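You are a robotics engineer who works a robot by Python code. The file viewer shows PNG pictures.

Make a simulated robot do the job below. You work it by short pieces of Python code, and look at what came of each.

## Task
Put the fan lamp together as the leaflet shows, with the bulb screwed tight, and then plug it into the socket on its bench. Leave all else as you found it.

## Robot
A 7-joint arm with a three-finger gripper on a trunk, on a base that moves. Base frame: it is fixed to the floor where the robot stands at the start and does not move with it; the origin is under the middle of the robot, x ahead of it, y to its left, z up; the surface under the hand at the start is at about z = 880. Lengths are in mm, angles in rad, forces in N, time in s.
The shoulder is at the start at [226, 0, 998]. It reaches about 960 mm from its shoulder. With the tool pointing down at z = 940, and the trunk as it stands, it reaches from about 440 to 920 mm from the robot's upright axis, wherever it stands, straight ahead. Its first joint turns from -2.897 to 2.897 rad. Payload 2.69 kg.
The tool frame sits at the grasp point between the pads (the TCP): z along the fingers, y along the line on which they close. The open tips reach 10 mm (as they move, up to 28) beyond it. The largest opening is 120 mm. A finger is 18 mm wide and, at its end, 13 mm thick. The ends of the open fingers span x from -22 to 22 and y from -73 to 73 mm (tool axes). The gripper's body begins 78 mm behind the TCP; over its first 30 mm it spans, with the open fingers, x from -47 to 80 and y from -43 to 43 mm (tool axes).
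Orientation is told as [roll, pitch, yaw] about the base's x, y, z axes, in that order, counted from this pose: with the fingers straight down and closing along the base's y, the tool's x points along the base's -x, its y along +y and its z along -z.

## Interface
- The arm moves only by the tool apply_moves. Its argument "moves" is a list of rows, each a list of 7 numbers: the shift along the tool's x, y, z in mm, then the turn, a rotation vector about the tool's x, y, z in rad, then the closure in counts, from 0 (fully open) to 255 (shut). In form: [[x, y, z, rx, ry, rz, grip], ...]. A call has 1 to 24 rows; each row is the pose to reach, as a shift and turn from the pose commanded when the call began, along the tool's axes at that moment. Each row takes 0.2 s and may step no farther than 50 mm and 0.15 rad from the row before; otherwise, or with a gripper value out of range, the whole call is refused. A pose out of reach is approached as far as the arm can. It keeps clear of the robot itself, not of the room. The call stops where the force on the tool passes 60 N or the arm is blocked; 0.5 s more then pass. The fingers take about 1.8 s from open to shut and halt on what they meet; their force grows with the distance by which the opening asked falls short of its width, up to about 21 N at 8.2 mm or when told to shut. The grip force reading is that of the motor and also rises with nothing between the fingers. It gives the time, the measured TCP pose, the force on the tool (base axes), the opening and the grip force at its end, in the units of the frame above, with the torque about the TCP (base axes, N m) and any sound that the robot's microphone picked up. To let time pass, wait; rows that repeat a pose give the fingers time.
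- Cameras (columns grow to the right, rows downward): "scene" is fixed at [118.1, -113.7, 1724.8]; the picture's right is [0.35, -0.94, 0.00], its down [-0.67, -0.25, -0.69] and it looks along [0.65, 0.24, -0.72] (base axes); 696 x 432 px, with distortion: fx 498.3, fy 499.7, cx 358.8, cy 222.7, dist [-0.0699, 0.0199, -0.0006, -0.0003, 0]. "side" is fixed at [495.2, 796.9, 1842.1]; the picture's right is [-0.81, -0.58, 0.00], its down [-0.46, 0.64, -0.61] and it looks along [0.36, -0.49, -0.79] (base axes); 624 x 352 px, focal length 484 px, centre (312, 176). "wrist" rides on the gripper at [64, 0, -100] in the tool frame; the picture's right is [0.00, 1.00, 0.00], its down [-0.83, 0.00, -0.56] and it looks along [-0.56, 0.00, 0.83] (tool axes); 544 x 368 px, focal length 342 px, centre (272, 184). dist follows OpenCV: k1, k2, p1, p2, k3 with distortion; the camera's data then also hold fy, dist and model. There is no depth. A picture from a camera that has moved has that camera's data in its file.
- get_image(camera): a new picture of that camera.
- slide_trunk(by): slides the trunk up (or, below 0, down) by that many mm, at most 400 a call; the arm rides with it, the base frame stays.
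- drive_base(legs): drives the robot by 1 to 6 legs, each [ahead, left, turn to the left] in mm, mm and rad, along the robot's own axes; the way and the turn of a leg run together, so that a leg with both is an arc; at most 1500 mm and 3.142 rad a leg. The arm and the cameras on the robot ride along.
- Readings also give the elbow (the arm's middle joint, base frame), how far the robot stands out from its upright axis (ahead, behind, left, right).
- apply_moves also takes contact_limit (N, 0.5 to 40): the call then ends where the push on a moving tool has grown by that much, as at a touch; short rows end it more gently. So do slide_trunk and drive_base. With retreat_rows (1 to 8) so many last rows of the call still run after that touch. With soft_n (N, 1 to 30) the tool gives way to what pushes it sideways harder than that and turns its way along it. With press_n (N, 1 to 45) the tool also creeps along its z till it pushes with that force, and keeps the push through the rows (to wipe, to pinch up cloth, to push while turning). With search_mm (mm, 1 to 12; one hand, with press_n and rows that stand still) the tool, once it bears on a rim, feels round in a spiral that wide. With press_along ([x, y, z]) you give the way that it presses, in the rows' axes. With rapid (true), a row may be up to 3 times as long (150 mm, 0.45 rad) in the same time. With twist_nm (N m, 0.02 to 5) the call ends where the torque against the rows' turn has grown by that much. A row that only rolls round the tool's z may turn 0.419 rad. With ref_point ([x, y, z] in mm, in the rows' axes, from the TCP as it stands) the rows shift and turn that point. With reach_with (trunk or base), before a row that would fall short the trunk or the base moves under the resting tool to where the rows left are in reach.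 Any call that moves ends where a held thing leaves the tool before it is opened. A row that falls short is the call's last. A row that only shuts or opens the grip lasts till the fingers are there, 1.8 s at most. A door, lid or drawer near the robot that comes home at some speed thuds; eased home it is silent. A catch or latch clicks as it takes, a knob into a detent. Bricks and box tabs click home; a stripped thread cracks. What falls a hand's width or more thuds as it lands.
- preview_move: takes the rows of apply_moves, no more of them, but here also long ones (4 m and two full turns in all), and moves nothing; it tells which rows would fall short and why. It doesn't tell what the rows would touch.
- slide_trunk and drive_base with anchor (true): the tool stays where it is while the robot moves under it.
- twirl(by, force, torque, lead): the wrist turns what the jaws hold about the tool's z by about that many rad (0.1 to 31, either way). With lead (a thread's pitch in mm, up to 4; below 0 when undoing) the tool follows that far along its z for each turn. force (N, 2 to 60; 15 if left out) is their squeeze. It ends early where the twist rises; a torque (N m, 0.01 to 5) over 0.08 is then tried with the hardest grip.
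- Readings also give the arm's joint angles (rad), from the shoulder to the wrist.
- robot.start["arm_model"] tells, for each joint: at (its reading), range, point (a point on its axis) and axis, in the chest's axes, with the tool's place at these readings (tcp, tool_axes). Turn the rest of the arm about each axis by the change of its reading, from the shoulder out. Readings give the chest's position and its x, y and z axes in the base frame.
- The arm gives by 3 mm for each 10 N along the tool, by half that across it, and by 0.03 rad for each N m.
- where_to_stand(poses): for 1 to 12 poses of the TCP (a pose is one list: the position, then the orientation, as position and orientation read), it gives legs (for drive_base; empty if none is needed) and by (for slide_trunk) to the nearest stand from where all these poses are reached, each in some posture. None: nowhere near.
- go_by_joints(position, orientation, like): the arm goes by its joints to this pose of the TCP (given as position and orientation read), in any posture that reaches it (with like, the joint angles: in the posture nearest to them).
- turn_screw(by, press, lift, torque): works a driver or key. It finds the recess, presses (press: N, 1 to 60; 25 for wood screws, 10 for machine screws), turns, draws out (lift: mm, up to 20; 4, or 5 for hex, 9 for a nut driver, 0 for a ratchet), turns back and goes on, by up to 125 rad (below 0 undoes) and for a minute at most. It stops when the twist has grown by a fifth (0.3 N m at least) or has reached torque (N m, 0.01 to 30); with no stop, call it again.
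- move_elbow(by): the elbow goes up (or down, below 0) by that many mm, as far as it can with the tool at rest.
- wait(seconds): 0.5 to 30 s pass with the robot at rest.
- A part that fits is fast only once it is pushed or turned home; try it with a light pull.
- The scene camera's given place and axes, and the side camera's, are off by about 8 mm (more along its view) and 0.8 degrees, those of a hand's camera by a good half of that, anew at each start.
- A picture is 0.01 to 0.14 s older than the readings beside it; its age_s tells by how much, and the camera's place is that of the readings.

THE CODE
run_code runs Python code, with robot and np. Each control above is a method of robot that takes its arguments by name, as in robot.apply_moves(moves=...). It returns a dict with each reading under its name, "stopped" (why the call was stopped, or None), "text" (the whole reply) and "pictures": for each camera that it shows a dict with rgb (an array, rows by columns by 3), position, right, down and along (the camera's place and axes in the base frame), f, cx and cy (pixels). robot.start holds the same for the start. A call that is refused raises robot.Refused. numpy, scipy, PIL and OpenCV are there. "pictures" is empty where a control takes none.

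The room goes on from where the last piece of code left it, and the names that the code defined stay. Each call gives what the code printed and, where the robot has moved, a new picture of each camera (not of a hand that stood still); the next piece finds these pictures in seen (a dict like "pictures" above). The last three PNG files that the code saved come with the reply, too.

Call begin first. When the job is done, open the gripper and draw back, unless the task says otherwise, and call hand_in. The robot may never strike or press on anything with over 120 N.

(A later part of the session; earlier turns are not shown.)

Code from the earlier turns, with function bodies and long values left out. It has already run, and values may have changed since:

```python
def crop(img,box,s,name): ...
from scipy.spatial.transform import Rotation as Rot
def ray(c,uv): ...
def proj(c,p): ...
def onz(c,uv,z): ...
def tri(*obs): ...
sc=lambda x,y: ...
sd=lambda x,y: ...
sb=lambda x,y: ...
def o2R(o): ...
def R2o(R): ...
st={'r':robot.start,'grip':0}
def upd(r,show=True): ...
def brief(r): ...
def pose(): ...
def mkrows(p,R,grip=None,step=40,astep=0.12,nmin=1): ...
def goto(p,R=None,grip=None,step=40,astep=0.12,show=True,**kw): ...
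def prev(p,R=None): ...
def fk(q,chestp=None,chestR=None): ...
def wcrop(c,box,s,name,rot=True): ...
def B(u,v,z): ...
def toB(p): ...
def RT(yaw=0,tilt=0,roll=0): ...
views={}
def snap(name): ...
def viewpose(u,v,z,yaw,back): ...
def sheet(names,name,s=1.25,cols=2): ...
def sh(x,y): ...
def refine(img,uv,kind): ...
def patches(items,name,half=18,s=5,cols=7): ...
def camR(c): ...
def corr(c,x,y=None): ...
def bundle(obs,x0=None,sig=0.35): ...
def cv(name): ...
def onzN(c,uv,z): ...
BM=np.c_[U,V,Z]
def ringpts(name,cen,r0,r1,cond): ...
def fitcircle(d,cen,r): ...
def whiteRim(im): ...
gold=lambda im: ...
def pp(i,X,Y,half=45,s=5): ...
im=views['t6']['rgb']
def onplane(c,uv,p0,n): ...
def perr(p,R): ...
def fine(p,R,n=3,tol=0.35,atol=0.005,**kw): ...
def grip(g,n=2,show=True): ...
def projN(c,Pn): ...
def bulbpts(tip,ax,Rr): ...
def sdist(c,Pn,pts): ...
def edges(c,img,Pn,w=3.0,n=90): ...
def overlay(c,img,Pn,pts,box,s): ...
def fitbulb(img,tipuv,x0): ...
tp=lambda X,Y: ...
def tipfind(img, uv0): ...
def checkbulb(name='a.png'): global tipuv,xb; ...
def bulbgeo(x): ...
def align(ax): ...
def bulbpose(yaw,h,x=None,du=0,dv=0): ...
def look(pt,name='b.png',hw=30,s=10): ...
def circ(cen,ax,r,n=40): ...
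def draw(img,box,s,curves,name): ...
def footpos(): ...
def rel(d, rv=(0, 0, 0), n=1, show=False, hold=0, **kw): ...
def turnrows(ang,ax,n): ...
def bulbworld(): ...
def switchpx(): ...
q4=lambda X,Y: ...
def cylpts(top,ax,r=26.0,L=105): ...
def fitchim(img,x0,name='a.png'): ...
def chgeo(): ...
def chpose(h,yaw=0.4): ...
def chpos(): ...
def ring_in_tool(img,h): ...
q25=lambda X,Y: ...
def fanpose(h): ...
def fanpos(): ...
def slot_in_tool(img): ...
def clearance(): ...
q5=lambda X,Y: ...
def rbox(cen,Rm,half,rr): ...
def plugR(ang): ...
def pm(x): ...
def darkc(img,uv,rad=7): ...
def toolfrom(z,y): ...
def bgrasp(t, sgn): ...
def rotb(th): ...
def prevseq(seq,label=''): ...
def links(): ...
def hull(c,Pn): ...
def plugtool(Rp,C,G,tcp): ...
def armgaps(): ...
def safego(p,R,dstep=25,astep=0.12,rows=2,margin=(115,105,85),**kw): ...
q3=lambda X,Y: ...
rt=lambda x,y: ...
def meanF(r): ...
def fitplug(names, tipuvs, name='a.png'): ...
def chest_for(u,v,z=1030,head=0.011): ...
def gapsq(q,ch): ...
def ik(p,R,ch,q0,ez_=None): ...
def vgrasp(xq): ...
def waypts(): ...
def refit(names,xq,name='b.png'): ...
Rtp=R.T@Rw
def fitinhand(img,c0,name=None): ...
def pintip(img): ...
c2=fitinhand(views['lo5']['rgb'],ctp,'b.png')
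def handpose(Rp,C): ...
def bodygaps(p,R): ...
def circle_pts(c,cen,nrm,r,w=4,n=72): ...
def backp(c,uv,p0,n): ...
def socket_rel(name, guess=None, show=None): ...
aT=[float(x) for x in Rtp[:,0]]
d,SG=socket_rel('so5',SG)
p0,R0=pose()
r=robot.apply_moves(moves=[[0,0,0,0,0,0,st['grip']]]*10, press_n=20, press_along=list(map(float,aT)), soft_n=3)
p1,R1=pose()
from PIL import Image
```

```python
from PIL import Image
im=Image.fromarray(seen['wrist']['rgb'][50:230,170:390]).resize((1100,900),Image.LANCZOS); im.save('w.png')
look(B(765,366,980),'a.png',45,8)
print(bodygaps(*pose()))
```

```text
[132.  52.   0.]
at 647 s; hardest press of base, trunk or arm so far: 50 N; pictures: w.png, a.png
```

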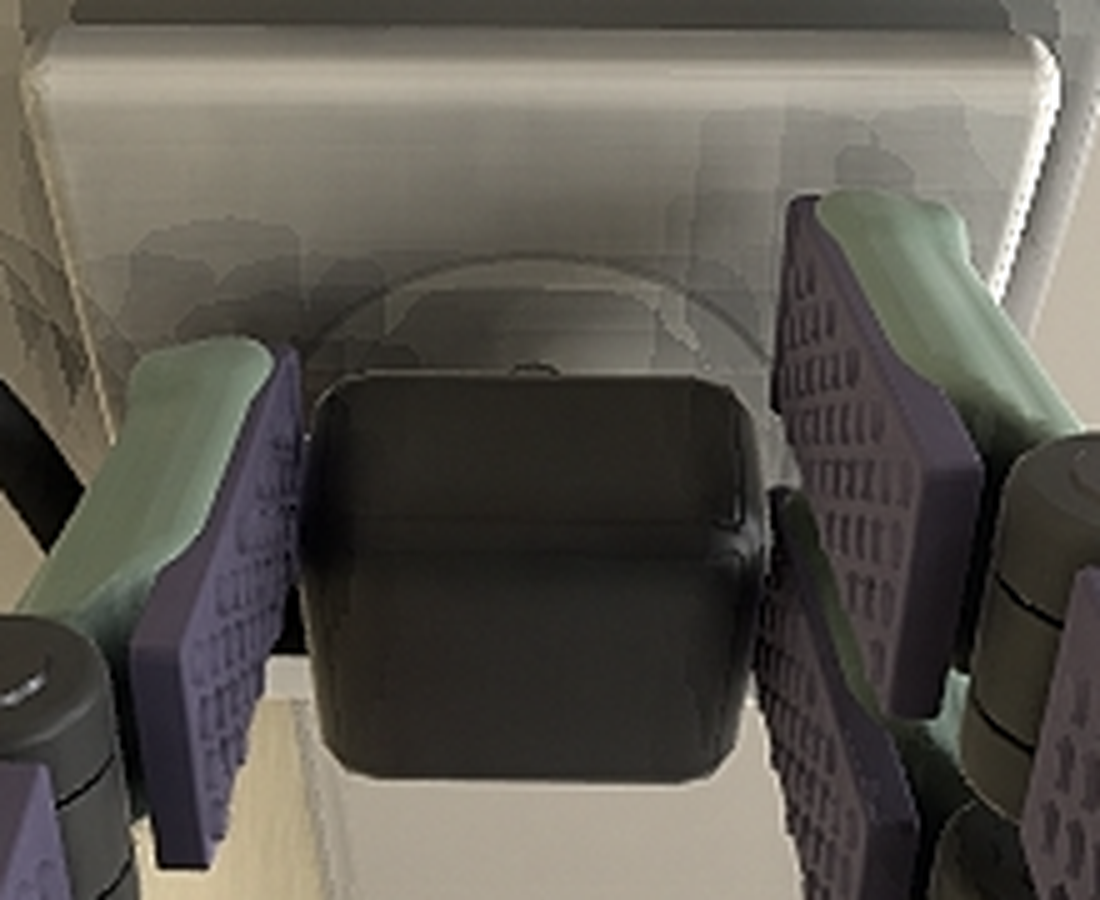

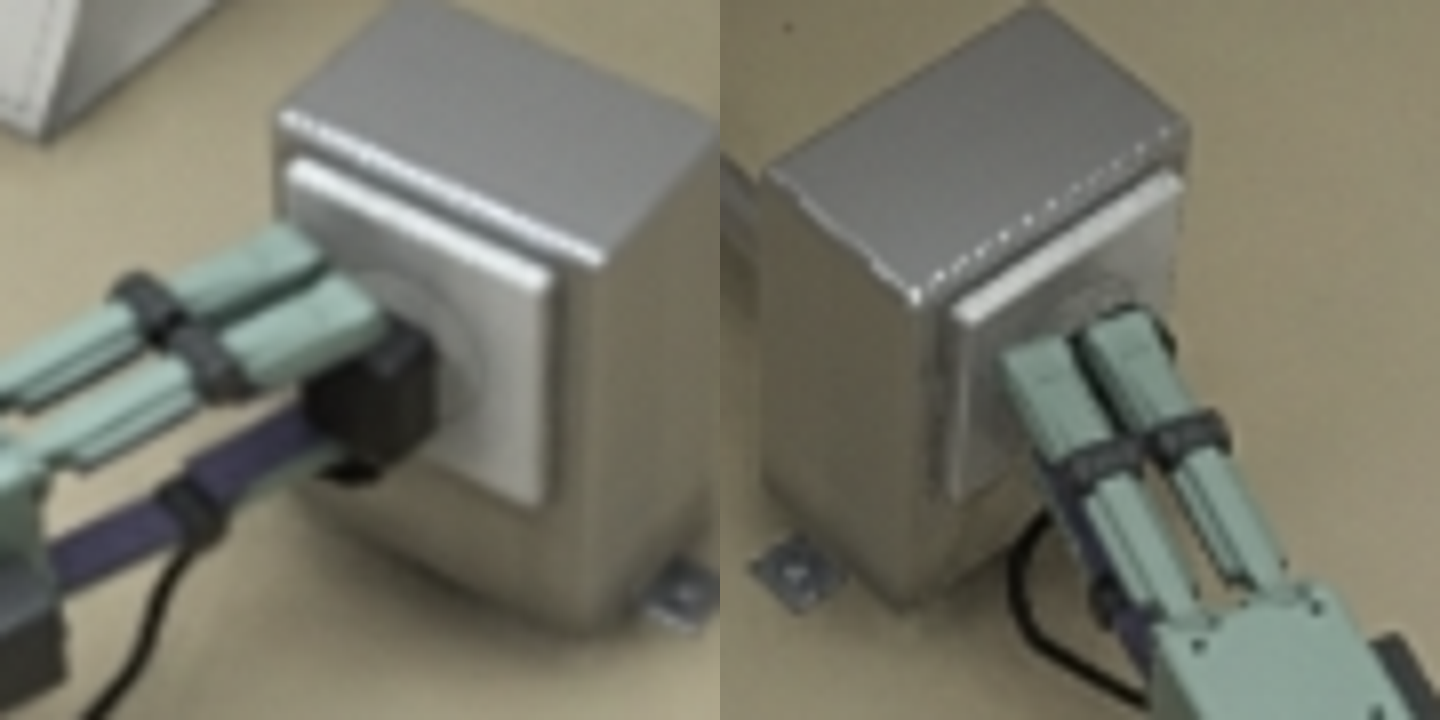

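```python
p0,R0=pose()
r=robot.apply_moves(moves=[[0,0,0,0,0,0,st['grip']]]*8, press_n=2, press_along=list(map(float,aT)), soft_n=2)
upd(r,True)
p1,R1=pose()
print(toB(p1), toB(p1)-toB(p0))
import inspect
```

```text
t 648.7 p [806.7, 188.0, 980.1] o [1.567, -0.001, -2.143] F [-2.8, -0.4, -0.5] T [-0.03, 0.03, -0.24] gap 40.1 gf 20.4 
   q [-1.107, 1.829, 1.957, 1.632, -1.539, 0.4, 1.306] elb [294.0, 434.2, 1107.1] stop None
    ['mean force: [-5.25, -0.38, -0.35]', "joints allow a turn about the tool's z of: [4.014, -4.189]", 'hardest press of base, trunk or arm so far: 50 N']
[731.64 388.34 980.1 ] [-0.19 -0.46  0.  ]
at 649 s; hardest press of base, trunk or arm so far: 50 N; pictures: scene, wrist, side
```

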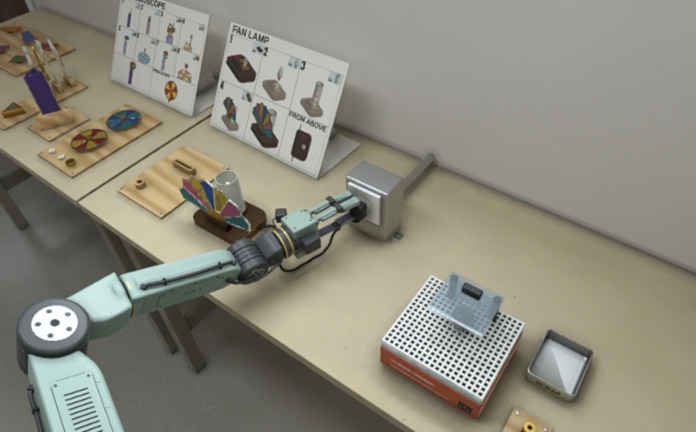

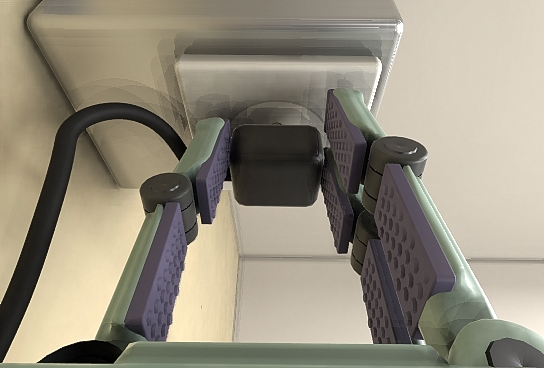

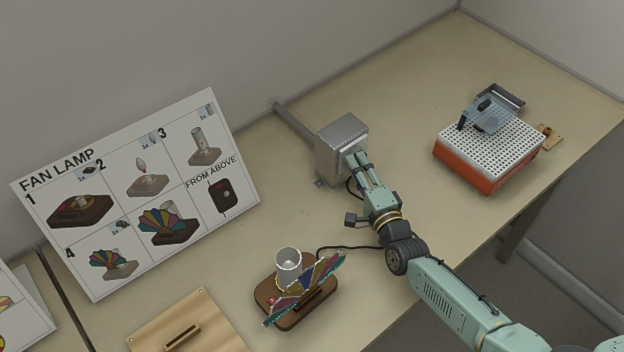

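```python
r=grip(160,3,True)
r=grip(145,3,True)
print(toB(pose()[0]))
```

```text
t 649.7 p [807.8, 188.7, 980.7] o [1.572, 0.007, -2.134] F [-0.2, -0.3, 0.2] T [0.0, -0.03, -0.03] gap 44.4 gf 0.2 
   q [-1.11, 1.819, 1.948, 1.635, -1.564, 0.393, 1.347] elb [293.2, 436.2, 1104.5] stop None
    ['mean force: [-0.67, -0.59, -0.35]', "joints allow a turn about the tool's z of: [4.014, -4.189]", 'hardest press of base, trunk or arm so far: 50 N']
t 650.7 p [807.8, 188.5, 981.1] o [1.574, 0.008, -2.135] F [-0.4, -0.5, 1.4] T [-0.07, -0.04, -0.01] gap 51.3 gf 0.0 
   q [-1.108, 1.819, 1.946, 1.635, -1.564, 0.394, 1.349] elb [293.4, 437.2, 1106.5] stop None
    ['mean force: [0.04, -0.12, 0.9]', "joints allow a turn about the tool's z of: [4.014, -4.189]", 'hardest press of base, trunk or arm so far: 50 N']
[732.58 389.1  981.1 ]
at 651 s; hardest press of base, trunk or arm so far: 50 N; pictures: scene, wrist, side
```

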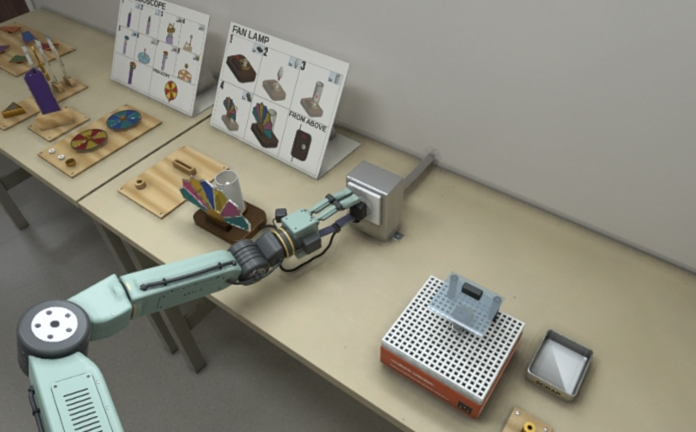

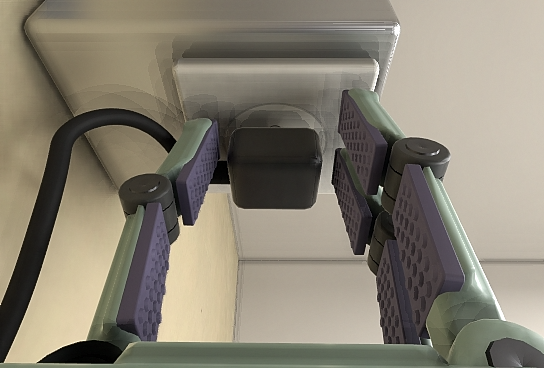

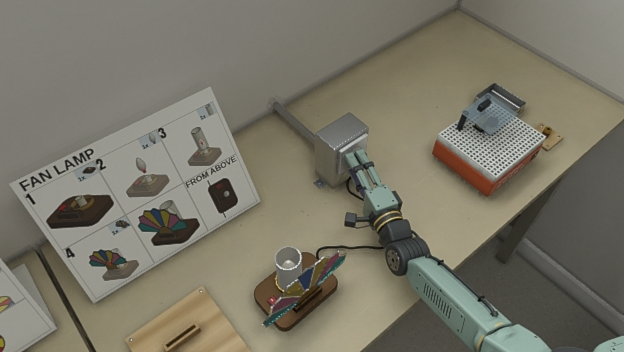

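```python
p0,R0=pose()
print(armgaps(), bodygaps(p0,R0))
for d in ([-20,0,0],[-40,0,0],[-40,-10,0],[-50,-22,0]):
    print(d, bodygaps(p0+BM@np.array(d,float),R0))
print(BM.T@R0)
```

```text
[105. 101. 284.] [63. 25.  0.]
[-20, 0, 0] [59. 25.  9.]
[-40, 0, 0] [62. 25. 29.]
[-40, -10, 0] [65. 25. 29.]
[-50, -22, 0] [62. 25. 39.]
[[ 0.59 -0.67  0.45]
 [ 0.37 -0.28 -0.89]
 [ 0.72  0.69  0.08]]
at 651 s; hardest press of base, trunk or arm so far: 50 N; pictures: none, as the robot has not moved
```

```python
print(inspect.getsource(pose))
R0=np.diag([-1.,1.,-1.])
pa,Ra=pose()
print(BM.T@Ra, BM.T@Ra@aT)
print(armgaps(), bodygaps(pa,Ra))
for d in ([-20,0,0],[-40,0,0],[-40,-10,0],[-50,-22,0]):
    print(d, bodygaps(pa+BM@np.array(d,float),Ra))
import types
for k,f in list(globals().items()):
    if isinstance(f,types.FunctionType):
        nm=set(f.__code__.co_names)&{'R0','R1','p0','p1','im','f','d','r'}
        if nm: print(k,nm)
```

```text
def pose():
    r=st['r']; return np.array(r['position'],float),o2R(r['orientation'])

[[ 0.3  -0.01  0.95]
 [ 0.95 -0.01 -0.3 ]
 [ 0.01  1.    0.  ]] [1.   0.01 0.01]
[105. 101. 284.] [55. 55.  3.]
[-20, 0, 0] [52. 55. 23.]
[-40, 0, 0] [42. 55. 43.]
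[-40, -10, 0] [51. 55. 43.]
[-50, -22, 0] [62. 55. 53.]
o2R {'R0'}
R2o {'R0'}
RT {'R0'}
at 651 s; hardest press of base, trunk or arm so far: 50 N; pictures: none, as the robot has not moved
```

```python
r=rel([-22,1,0],n=2,show=True,contact_limit=5)
print(armgaps(), bodygaps(*pose()))
if not r['stopped']:
    r=rel([-23,-8,0],n=2,show=True,contact_limit=5)
    print(toB(pose()[0]),armgaps(), bodygaps(*pose()))
w=robot.get_image(camera='wrist')['pictures']['wrist']
Image.fromarray(w['rgb'][50:230,170:390]).resize((1100,900),Image.LANCZOS).save('w.png')
```

```text
t 652.0 p [786.3, 196.3, 979.2] o [1.573, 0.008, -2.134] F [-0.2, 0.4, -0.2] T [-0.01, -0.02, -0.01] gap 51.3 gf 0.1 
   q [-1.175, 1.819, 1.929, 1.71, -1.581, 0.387, 1.391] elb [273.8, 447.7, 1104.6] stop None
    ["joints allow a turn about the tool's z of: [1.571, -4.363]", 'hardest press of base, trunk or arm so far: 50 N']
[110. 100. 287.] [48. 54. 26.]
t 653.4 p [762.2, 195.7, 980.5] o [1.573, 0.008, -2.134] F [0.1, -0.4, 0.2] T [-0.02, -0.03, -0.01] gap 51.3 gf 0.0 
   q [-1.234, 1.827, 1.915, 1.801, -1.653, 0.387, 1.48] elb [253.3, 454.9, 1106.0] stop None
    ["joints allow a turn about the tool's z of: [1.571, -4.363]", 'hardest press of base, trunk or arm so far: 50 N']
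[686.66 384.38 980.5 ] [125. 100. 277.] [45. 55. 49.]
at 653 s; hardest press of base, trunk or arm so far: 50 N; pictures: scene, wrist, side, w.png
```

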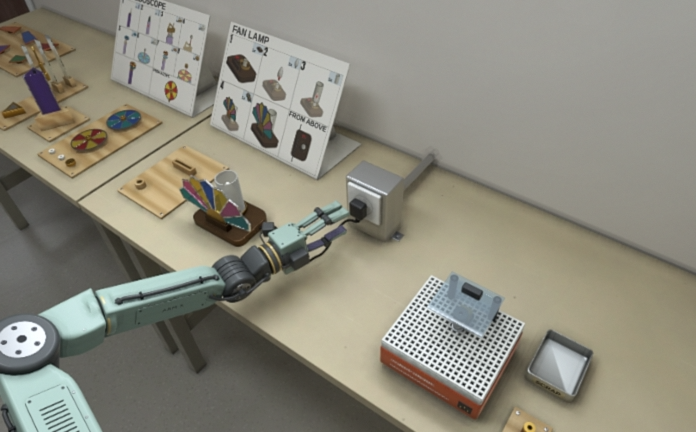

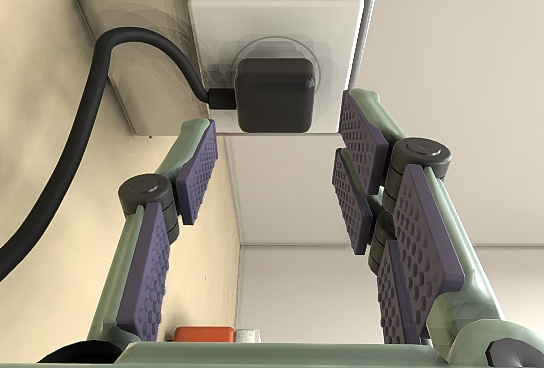

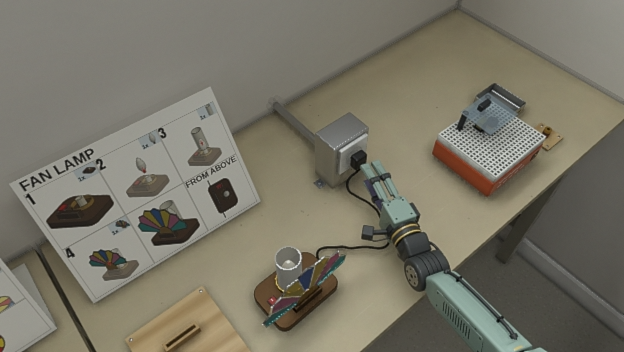

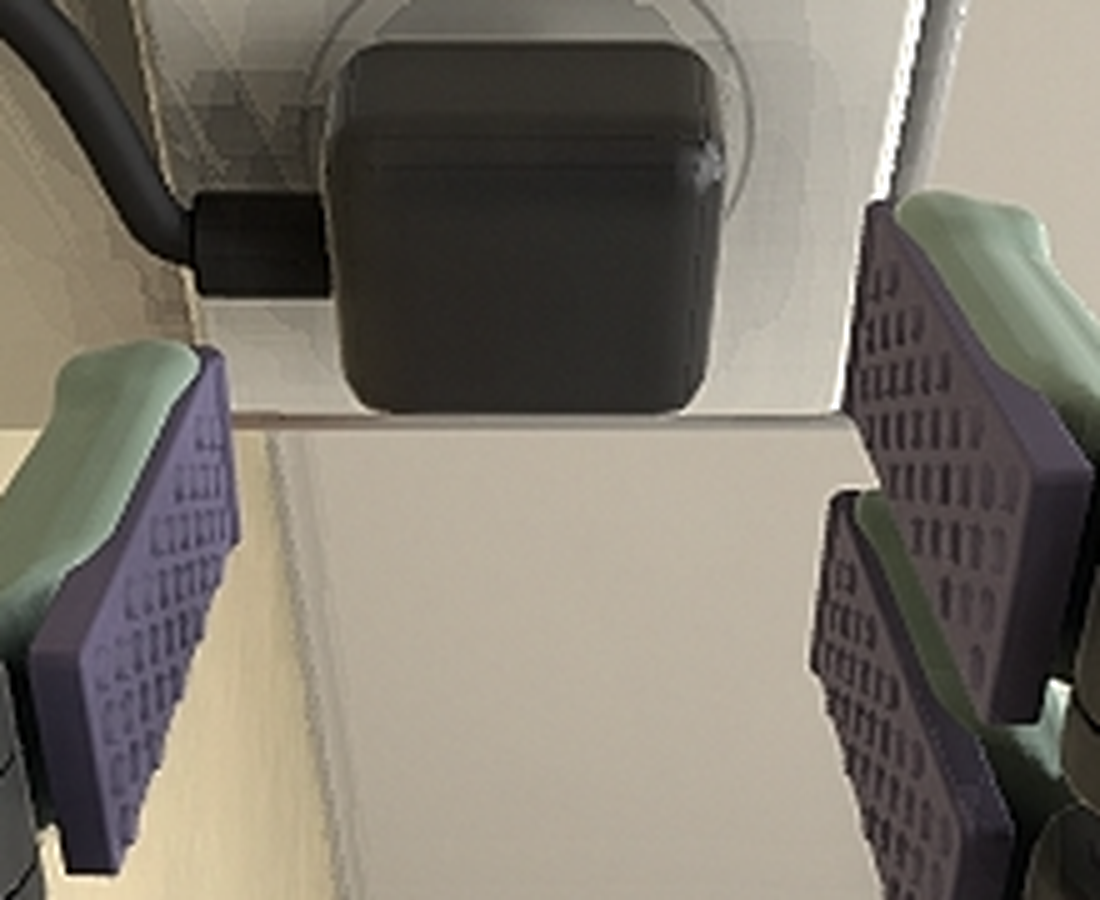

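```python
pa,Ra=pose()
Rsq=BM@np.array([[0,0,1.],[1,0,0],[0,1,0]])
print(np.linalg.det(Rsq), Rot.from_matrix(Ra.T@Rsq).as_rotvec())
tp=B(688,366.5,980)
print(bodygaps(tp,Rsq))
pv=robot.preview_move(moves=[[float(x) for x in w] for w in mkrows(tp,Rsq,None,45,0.14)])
print(pv['text'])
ok=safego(tp,Rsq,dstep=15,astep=0.08,margin=(95,88,120),contact_limit=6)
print(ok, bodygaps(*pose()))
```

```text
0.9999999999999999 [ 0.    0.3  -0.01]
[95. 55. 53.]
every row is in reach
ok [687.21 365.91 979.1 ] gaps [178. 102. 211.] q [-1.126, 1.979, 2.005, 2.0, -2.621, 0.717, 2.243] F [0.5, -0.2, 0.3]
True [96. 54. 54.]
at 657 s; hardest press of base, trunk or arm so far: 50 N; pictures: scene, wrist, side
```

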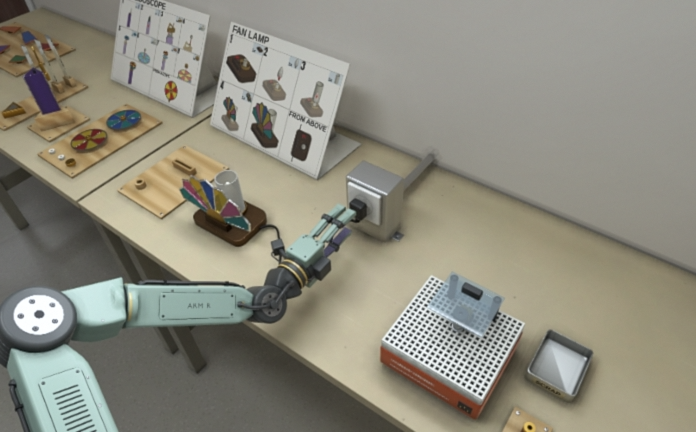

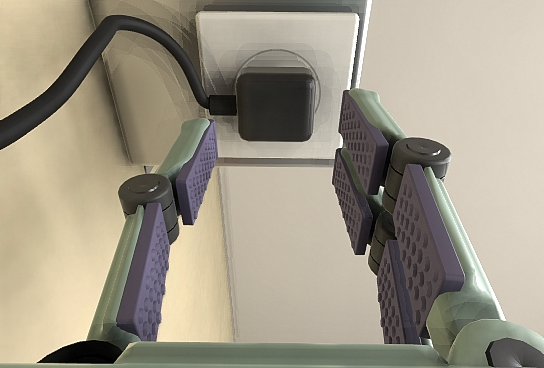

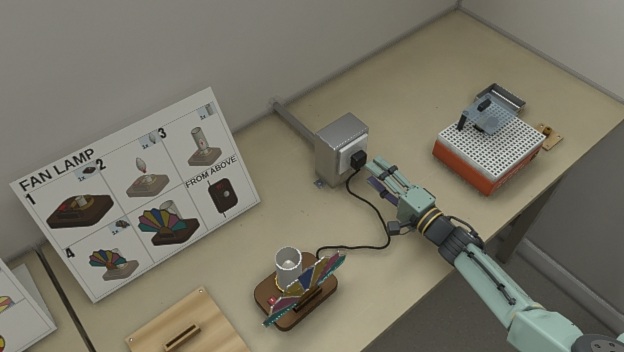

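```python
wA=seen['wrist']['rgb'].copy(); pA,RA=pose()
r=grip(250,2,True)
r=rel([36,0,0],n=12,show=True,contact_limit=3)
print(toB(pose()[0]))
```

```text
t 658.3 p [757.9, 177.5, 978.8] o [1.567, -0.001, -1.826] F [-0.7, 0.1, -0.2] T [0.01, -0.01, -0.04] gap 3.5 gf 0.1 
   q [-1.126, 1.979, 2.007, 2.002, -2.623, 0.721, 2.244] elb [278.6, 427.1, 1160.1] stop None
    ['mean force: [0.01, -0.23, -0.09]', "joints allow a turn about the tool's z of: [0.873, -5.76]", 'hardest press of base, trunk or arm so far: 50 N']
t 660.9 p [783.2, 170.0, 980.4] o [1.567, -0.001, -1.826] F [-0.6, 0.3, 0.6] T [-0.01, -0.03, 0.02] gap 2.7 gf 0.1 
   q [-1.061, 1.962, 2.014, 1.916, -2.637, 0.693, 2.241] elb [297.9, 414.8, 1156.5] stop stopped in row 10: the force on the tool changed by as much as was asked; the commanded pose now lies on the row's line, as far along as the tool got
    ["joints allow a turn about the tool's z of: [1.047, -5.76]", 'hardest press of base, trunk or arm so far: 50 N', "stopped in row 10: the force on the tool changed by as much as was asked; the commanded pose now lies on the row's line, as far along as the tool got"]
[713.54 364.92 980.4 ]
at 661 s; hardest press of base, trunk or arm so far: 50 N; pictures: scene, wrist, side
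```

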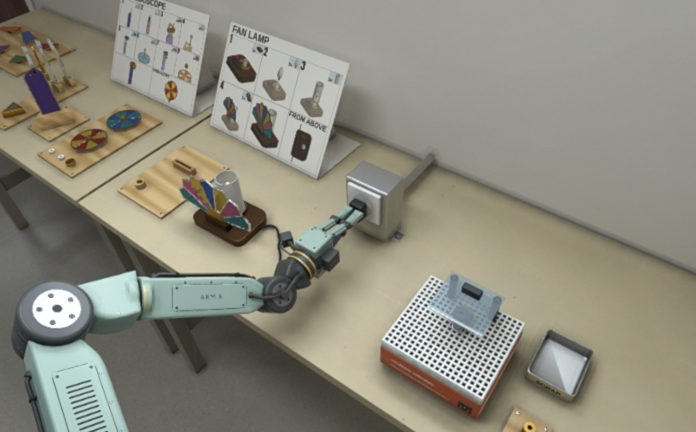

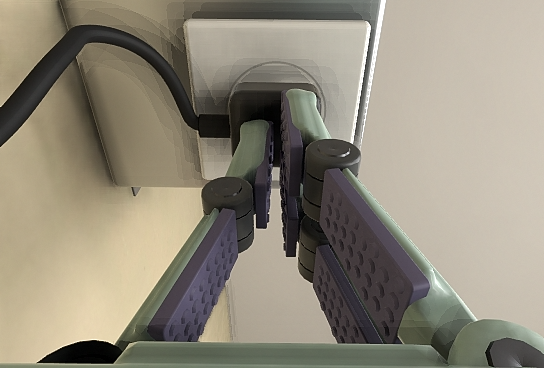

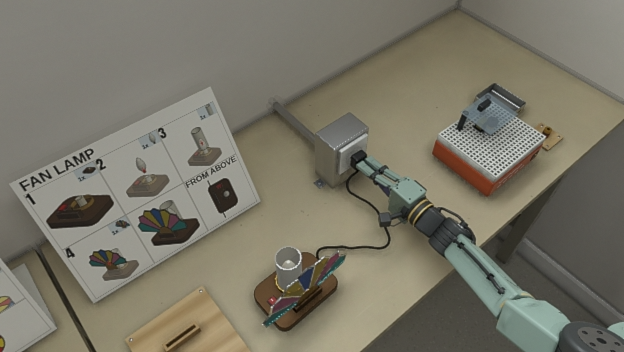

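```python
wB=seen['wrist']['rgb'].copy()
for f_ in (5,12,20,28):
    r=upd(robot.apply_moves(moves=[[0,0,0,0,0,0,st['grip']]]*8, press_n=f_),False)
    print(f_, toB(pose()[0]), r['force'], r['ft_torque'], r['finger_gap'], r['stopped'], [l for l in r['text'].split('\n') if 'sound' in l or 'click' in l or 'heard' in l])
    if r['stopped']: break
print(armgaps())
```

```text
5 [713.85 364.9  980.7 ] [-5.0, 1.0, 0.4] [-0.03, -0.03, -0.13] 2.7 None []
12 [715.43 364.8  981.4 ] [-13.6, 2.2, 1.0] [-0.04, -0.07, -0.11] 0.0 None []
20 [715.9  364.61 982.4 ] [-19.3, 3.6, 2.6] [-0.04, -0.09, -0.1] 0.0 None []
28 [721.82 364.11 983.8 ] [-26.2, 3.9, 2.9] [-0.05, -0.11, -0.03] 0.0 None ['heard: snap']
[180. 103. 209.]
at 668 s; hardest press of base, trunk or arm so far: 50 N; pictures: scene, wrist, side
```

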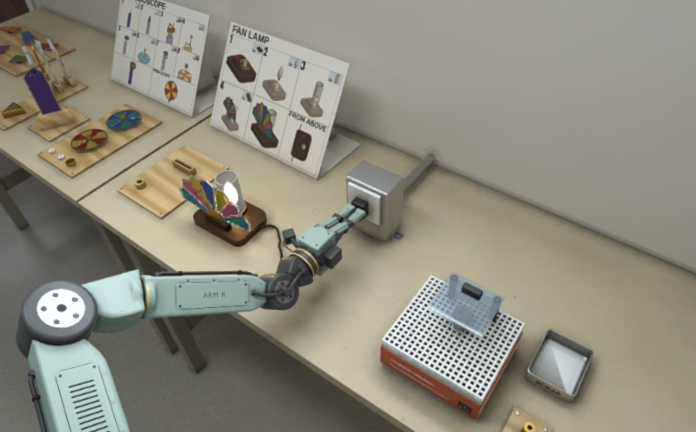

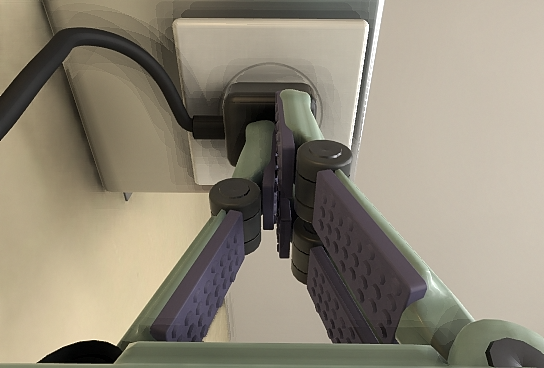

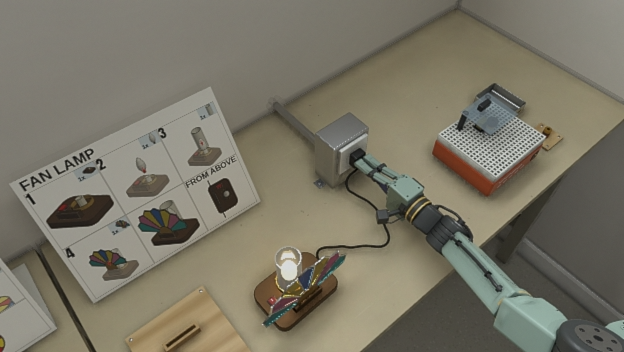

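```python
r=upd(robot.apply_moves(moves=[[0,0,0,0,0,0,st['grip']]]*5, press_n=28),False); print(toB(pose()[0]), r['force'])
r=rel([-20,0,0],n=4,show=True)
print(toB(pose()[0]))
ok=safego(B(688,366.5,982),Rsq,dstep=15,astep=0.08,margin=(95,88,120))
r=grip(145,2,True)
w=robot.get_image(camera='wrist')['pictures']['wrist']
wC=w['rgb'].copy()
Image.fromarray(np.concatenate([wA[0:180,170:390],wC[0:180,170:390]],1)).resize((1760,720),Image.LANCZOS).save('w.png')
```

```text
[721.82 364.11 983.8 ] [-29.1, 3.7, 2.2]
t 670.7 p [787.5, 170.8, 979.6] o [1.572, 0.0, -1.829] F [0.1, -0.5, 0.1] T [-0.03, -0.01, -0.01] gap 2.2 gf 0.1 
   q [-1.054, 1.957, 2.016, 1.899, -2.627, 0.684, 2.234] elb [303.7, 415.3, 1154.5] stop stopped in row 4: the held thing left the tool; the commanded pose is now the measured one
    ["joints allow a turn about the tool's z of: [1.047, -5.76]", 'hardest press of base, trunk or arm so far: 50 N', 'stopped in row 4: the held thing left the tool; the commanded pose is now the measured one']
[717.49 366.79 979.6 ]
ok [689.74 366.89 981.7 ] gaps [176. 103. 213.] q [-1.136, 1.958, 1.984, 1.995, -2.627, 0.702, 2.271] F [0.6, -0.7, 0.1]
t 673.5 p [760.6, 178.3, 981.7] o [1.57, 0.0, -1.829] F [0.9, 0.1, 0.1] T [-0.02, 0.0, 0.01] gap 51.0 gf 0.1 
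   q [-1.136, 1.958, 1.984, 1.995, -2.627, 0.702, 2.271] elb [276.7, 430.9, 1154.1] stop None
    ['mean force: [-0.27, 0.1, 0.19]', "joints allow a turn about the tool's z of: [1.047, -5.76]", 'hardest press of base, trunk or arm so far: 50 N']
at 674 s; hardest press of base, trunk or arm so far: 50 N; pictures: scene, wrist, side, w.png
```

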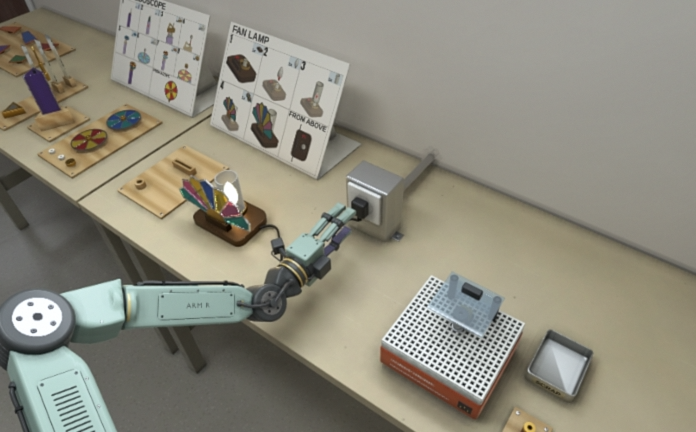

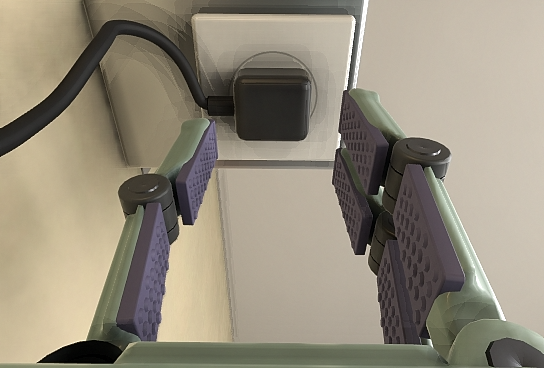

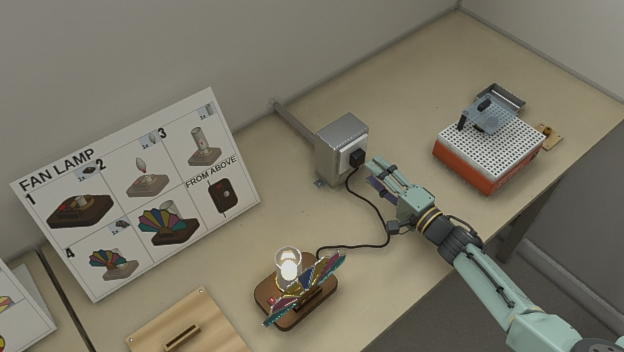

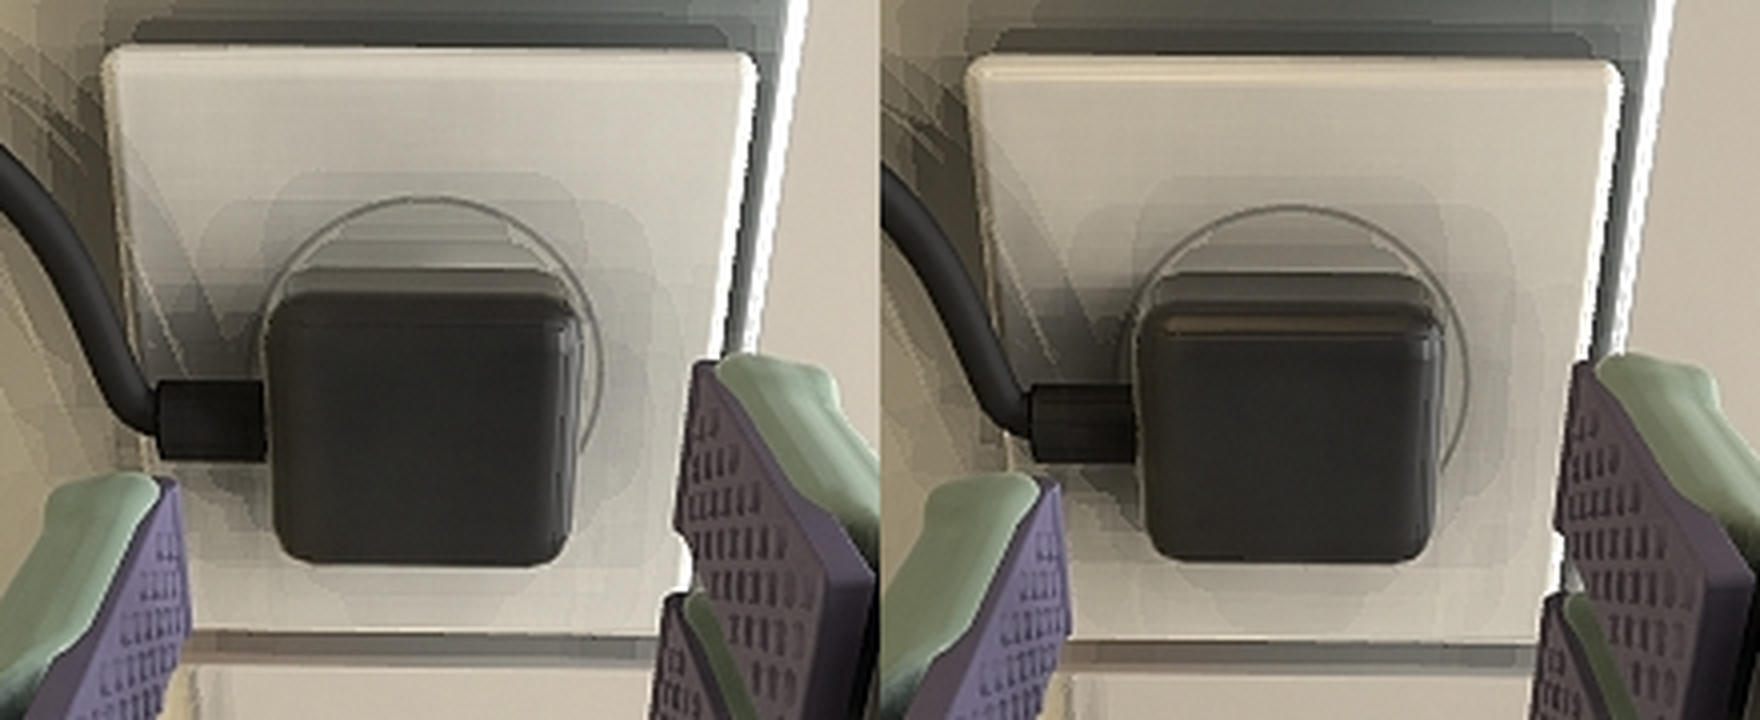

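```python
ok=safego(B(660,360,1020),Rsq,dstep=20,astep=0.08,margin=(120,90,120),contact_limit=8)
if ok: ok=safego(B(630,350,1190),Rsq,dstep=35,astep=0.08,margin=(120,90,120))
print(ok, bodygaps(*pose()))
if ok: r=grip(0,2,True)
```

```text
ok [ 659.07  360.83 1019.6 ] gaps [191. 138. 208.] q [-1.246, 2.016, 1.88, 2.1, -2.705, 0.665, 2.318] F [0.1, 0.1, -0.1]
HALT at step 2 of 5 [210. 181. 212.]
t 678.2 p [722.2, 179.1, 1062.2] o [1.57, 0.0, -1.838] F [-0.3, 0.2, -0.2] T [-0.03, 0.01, -0.03] gap 51.0 gf 0.1 
   q [-1.306, 2.07, 1.778, 2.122, -2.81, 0.609, 2.36] elb [224.4, 437.5, 1198.7] stop None
    ["out of reach, approached as far as the arm can: row 1 (row 1: the arm would meet the robot's body; short by 9.0 mm and 0.0 rad)", "joints allow a turn about the tool's z of: [0.0, -5.411]", 'hardest press of base, trunk or arm so far: 50 N']
False [134. 137.  89.]
at 678 s; hardest press of base, trunk or arm so far: 50 N; pictures: scene, wrist, side
```

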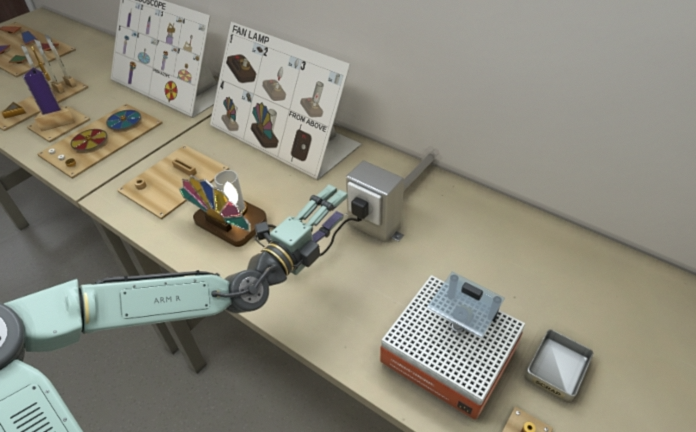

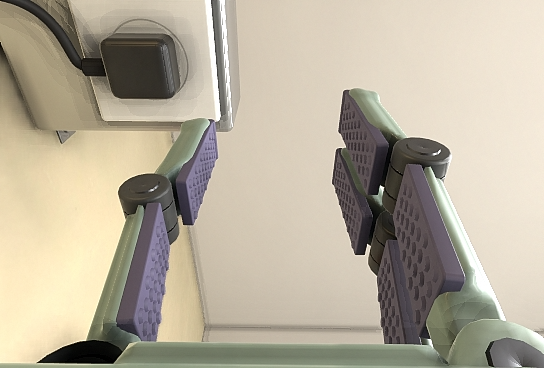

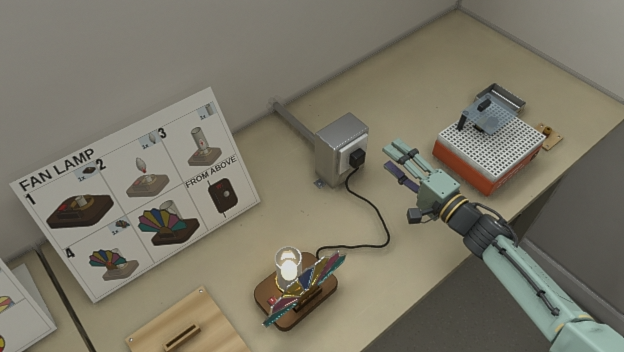

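```python
r=grip(0,2,True)
for tp in (B(660,360,1150),B(680,380,1170),B(660,390,1170),B(690,370,1200)):
    pv=robot.preview_move(moves=[[float(x) for x in w] for w in mkrows(tp,Rsq,None,45,0.14)])
    print(toB(tp), pv['text'][:200], bodygaps(tp,Rsq))
look(B(620,650,960),'a.png',60,7)
look(B(765,366,980),'b.png',45,8)
print(list(views.keys()))
```

```text
t 679.5 p [722.4, 178.9, 1062.3] o [1.568, -0.003, -1.83] F [-0.5, 0.0, -0.4] T [-0.01, 0.0, 0.04] gap 119.5 gf 0.1 
   q [-1.3, 2.077, 1.782, 2.124, -2.82, 0.621, 2.361] elb [223.0, 437.5, 1200.9] stop None
    ['mean force: [-0.11, -0.12, 0.06]', "joints allow a turn about the tool's z of: [0.0, -5.411]", 'hardest press of base, trunk or arm so far: 50 N']
[ 660.  360. 1150.] would fall short: row 1, 2 (row 1: the arm would meet the robot's body; short by 45.0 mm and 0.0 rad; another posture of the arm reaches the last pose; with reach_with the robot looks for a place from [182. 225. 119.]
[ 680.  380. 1170.] would fall short: row 1, 2, 3 (row 1: the arm would meet the robot's body; short by 29.0 mm and 0.0 rad; another posture of the arm reaches the last pose; with reach_with the robot looks for a place f [185. 245. 123.]
[ 660.  390. 1170.] would fall short: row 1, 2, 3 (row 1: the arm would meet the robot's body; short by 38.0 mm and 0.0 rad; another posture of the arm reaches the last pose; with reach_with the robot looks for a place f [179. 245. 134.]
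[ 690.  370. 1200.] would fall short: row 1, 2, 3, 4 (row 1: the arm would meet the robot's body; short by 36.0 mm and 0.0 rad; another posture of the arm reaches the last pose; with reach_with the robot looks for a plac [215. 275. 146.]
['t1', 'b1', 's0', 'b2', 'b3', 'b4', 'b5', 'b6', 't2', 't3', 't4', 't5', 't6', 'g100', 'g150', 'g190', 'g220', 'pre_bulb', 'grip_bulb', 'bulb_up', 'bulb_now', 'over', 'x', 'c1', 'c2', 'pre_ch', 'grip_ch', 'ch_up', 'ch_over', 'ch_low', 'ch_low2', 'ch_low3', 'f1', 'f2', 'f3', 'pre_fan', 'pre_fan2', 'grip_fan', 'fan_up', 'fan_over', 'fan_over2', 'fan_rel', 'p0', 'p1', 'p2', 'p3', 'p4', 'k1', 'k2', 'k3', 'pk1', 'pk2', 'pk3', 'pk4', 'pl1', 'pl2', 'pl3', 'l1', 'l2', 'l3', 'l4', 'l5', 'l6', 'l7', 'l8', 'l9', 'l10', 'l11', 'q1', 'q2', 'pk5', 'r0', 'r1', 'r2', 'r3', 'r4', 'r5', 'r6', 'lo1', 'lo2', 'lo3', 'lo4', 'lo5', 'so1', 'so2', 'so3', 'so4', 'so5']
at 680 s; hardest press of base, trunk or arm so far: 50 N; pictures: scene, wrist, side, a.png, b.png
```

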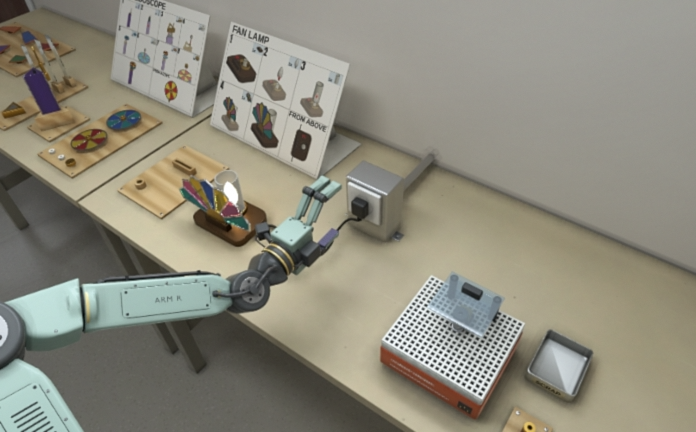

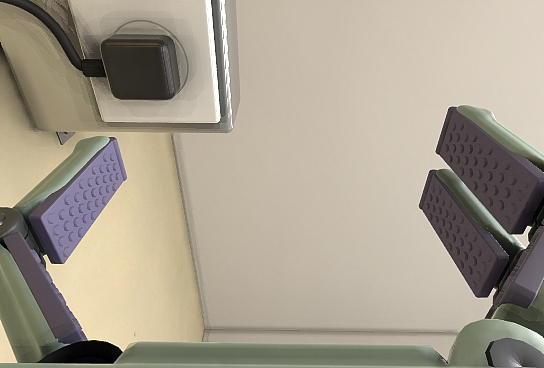

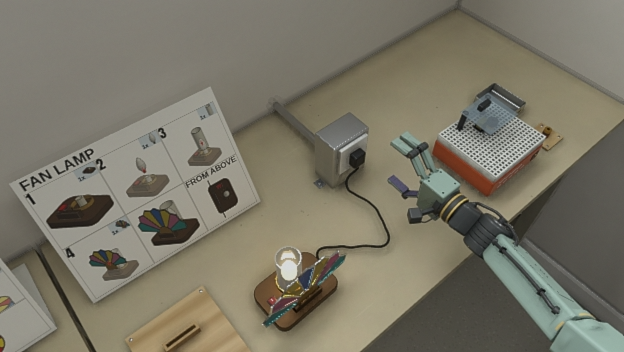

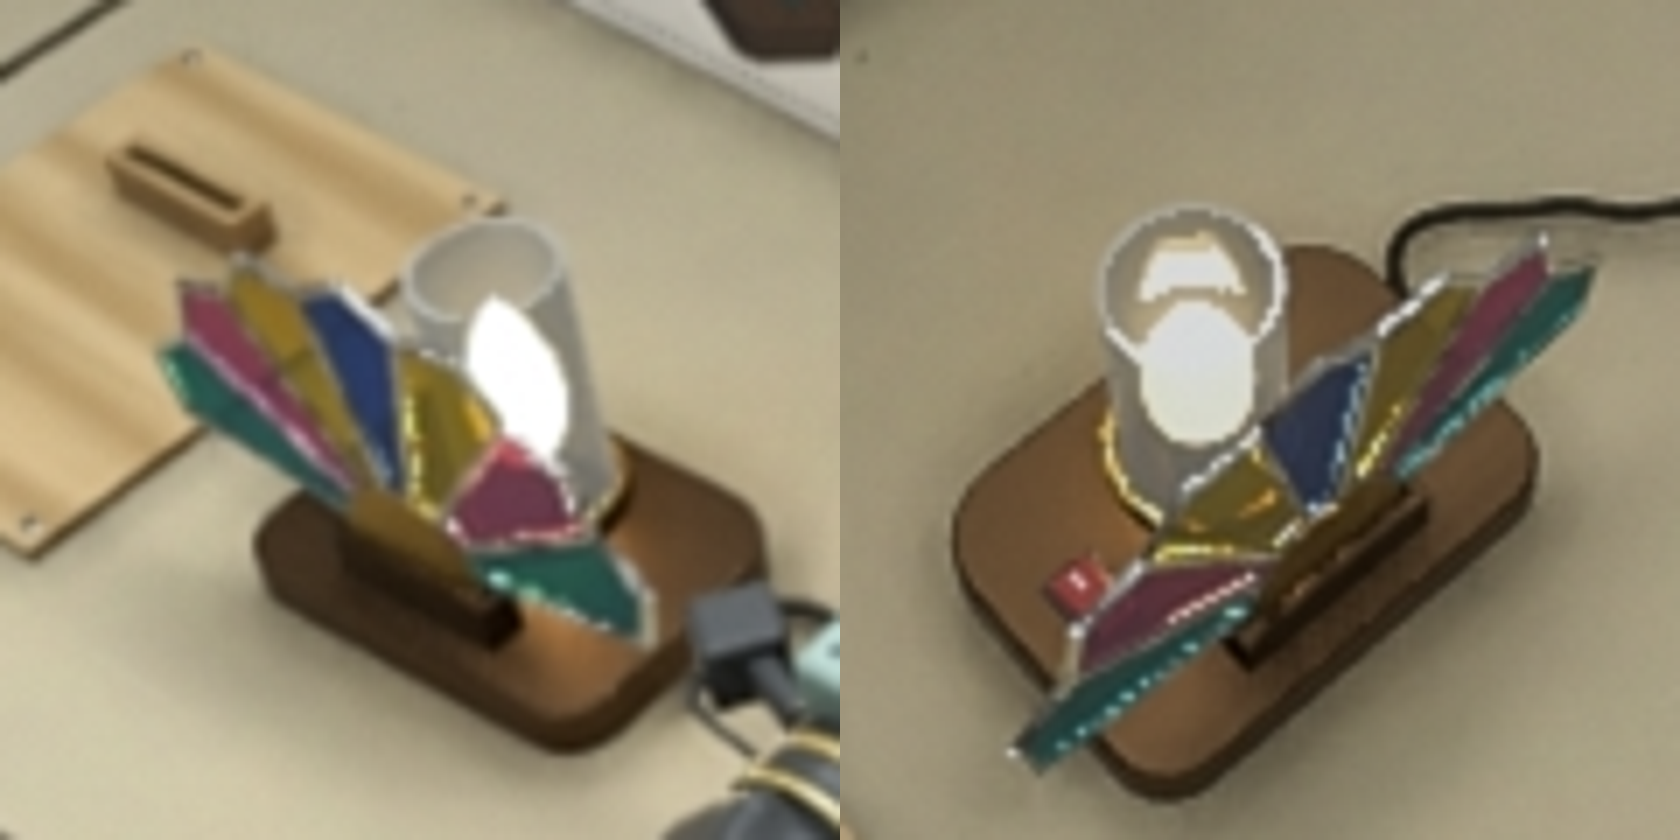

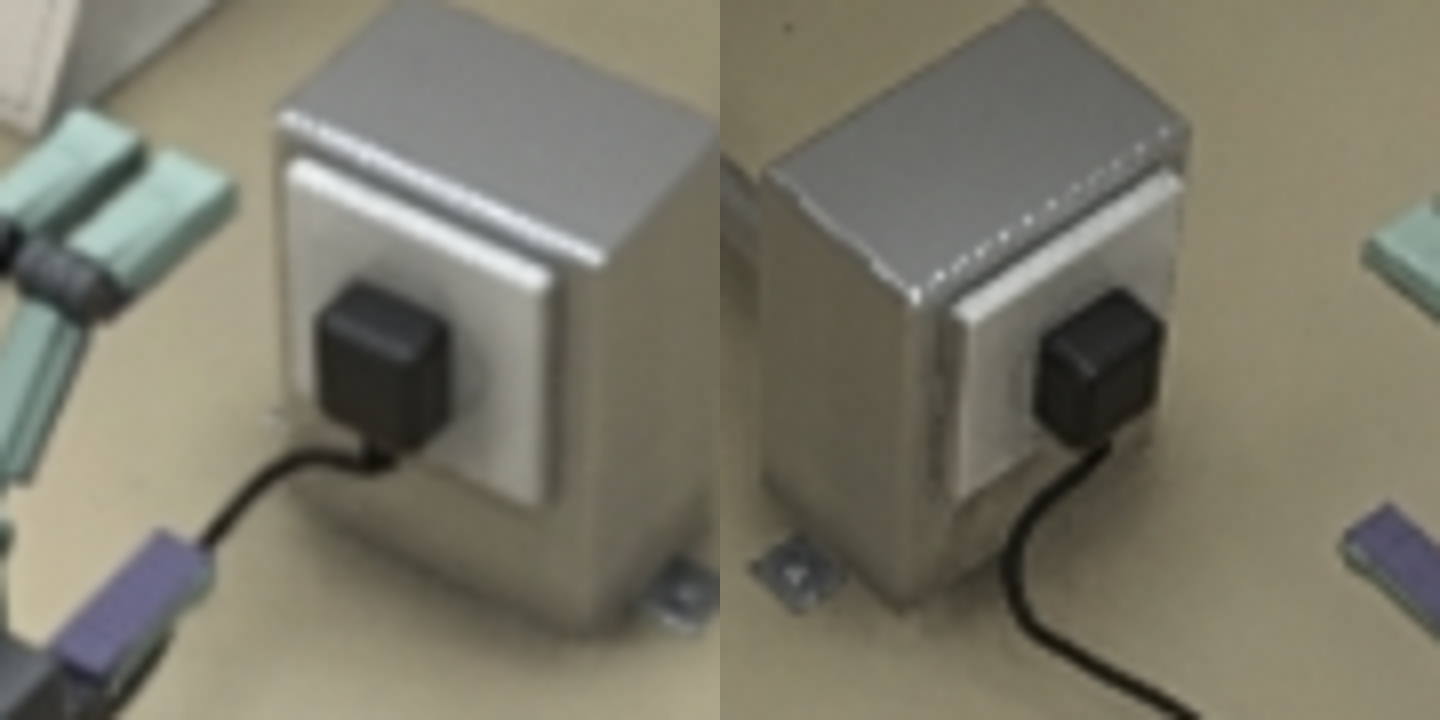

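```python
r=upd(robot.drive_base(legs=[[-120,0,0]]),True)
r=upd(robot.wait(seconds=3),True)
print(toB(pose()[0]), bodygaps(*pose()), armgaps())
sc=robot.get_image(camera='scene')['pictures']['scene']['rgb']; sd=robot.get_image(camera='side')['pictures']['side']['rgb']
s0=robot.start['pictures']
Image.fromarray(np.concatenate([s0['scene']['rgb'],sc],1)).save('a.png')
Image.fromarray(np.concatenate([s0['side']['rgb'],sd],1)).save('b.png')
```

```text
t 680.6 p [596.0, 183.3, 1064.8] o [1.572, 0.0, -1.832] F [-0.9, 0.3, 0.8] T [0.03, 0.06, 0.02] gap 119.5 gf 0.0 
   q [-1.302, 2.077, 1.782, 2.126, -2.82, 0.621, 2.361] elb [103.7, 439.3, 1198.3] stop None
    ['hardest press of base, trunk or arm so far: 50 N']
t 683.6 p [598.5, 182.7, 1062.3] o [1.569, -0.003, -1.83] F [-0.7, 0.3, -0.1] T [0.0, -0.02, 0.01] gap 119.5 gf 0.0 
   q [-1.3, 2.077, 1.782, 2.124, -2.82, 0.621, 2.361] elb [103.7, 439.3, 1198.3] stop None
    ['mean force: [-0.2, -0.11, 0.04]', 'hardest press of base, trunk or arm so far: 50 N']
[ 531.75  329.89 1062.3 ] [205. 137. 209.] [273. 201. 237.]
at 684 s; hardest press of base, trunk or arm so far: 50 N; pictures: scene, wrist, side, a.png, b.png
```

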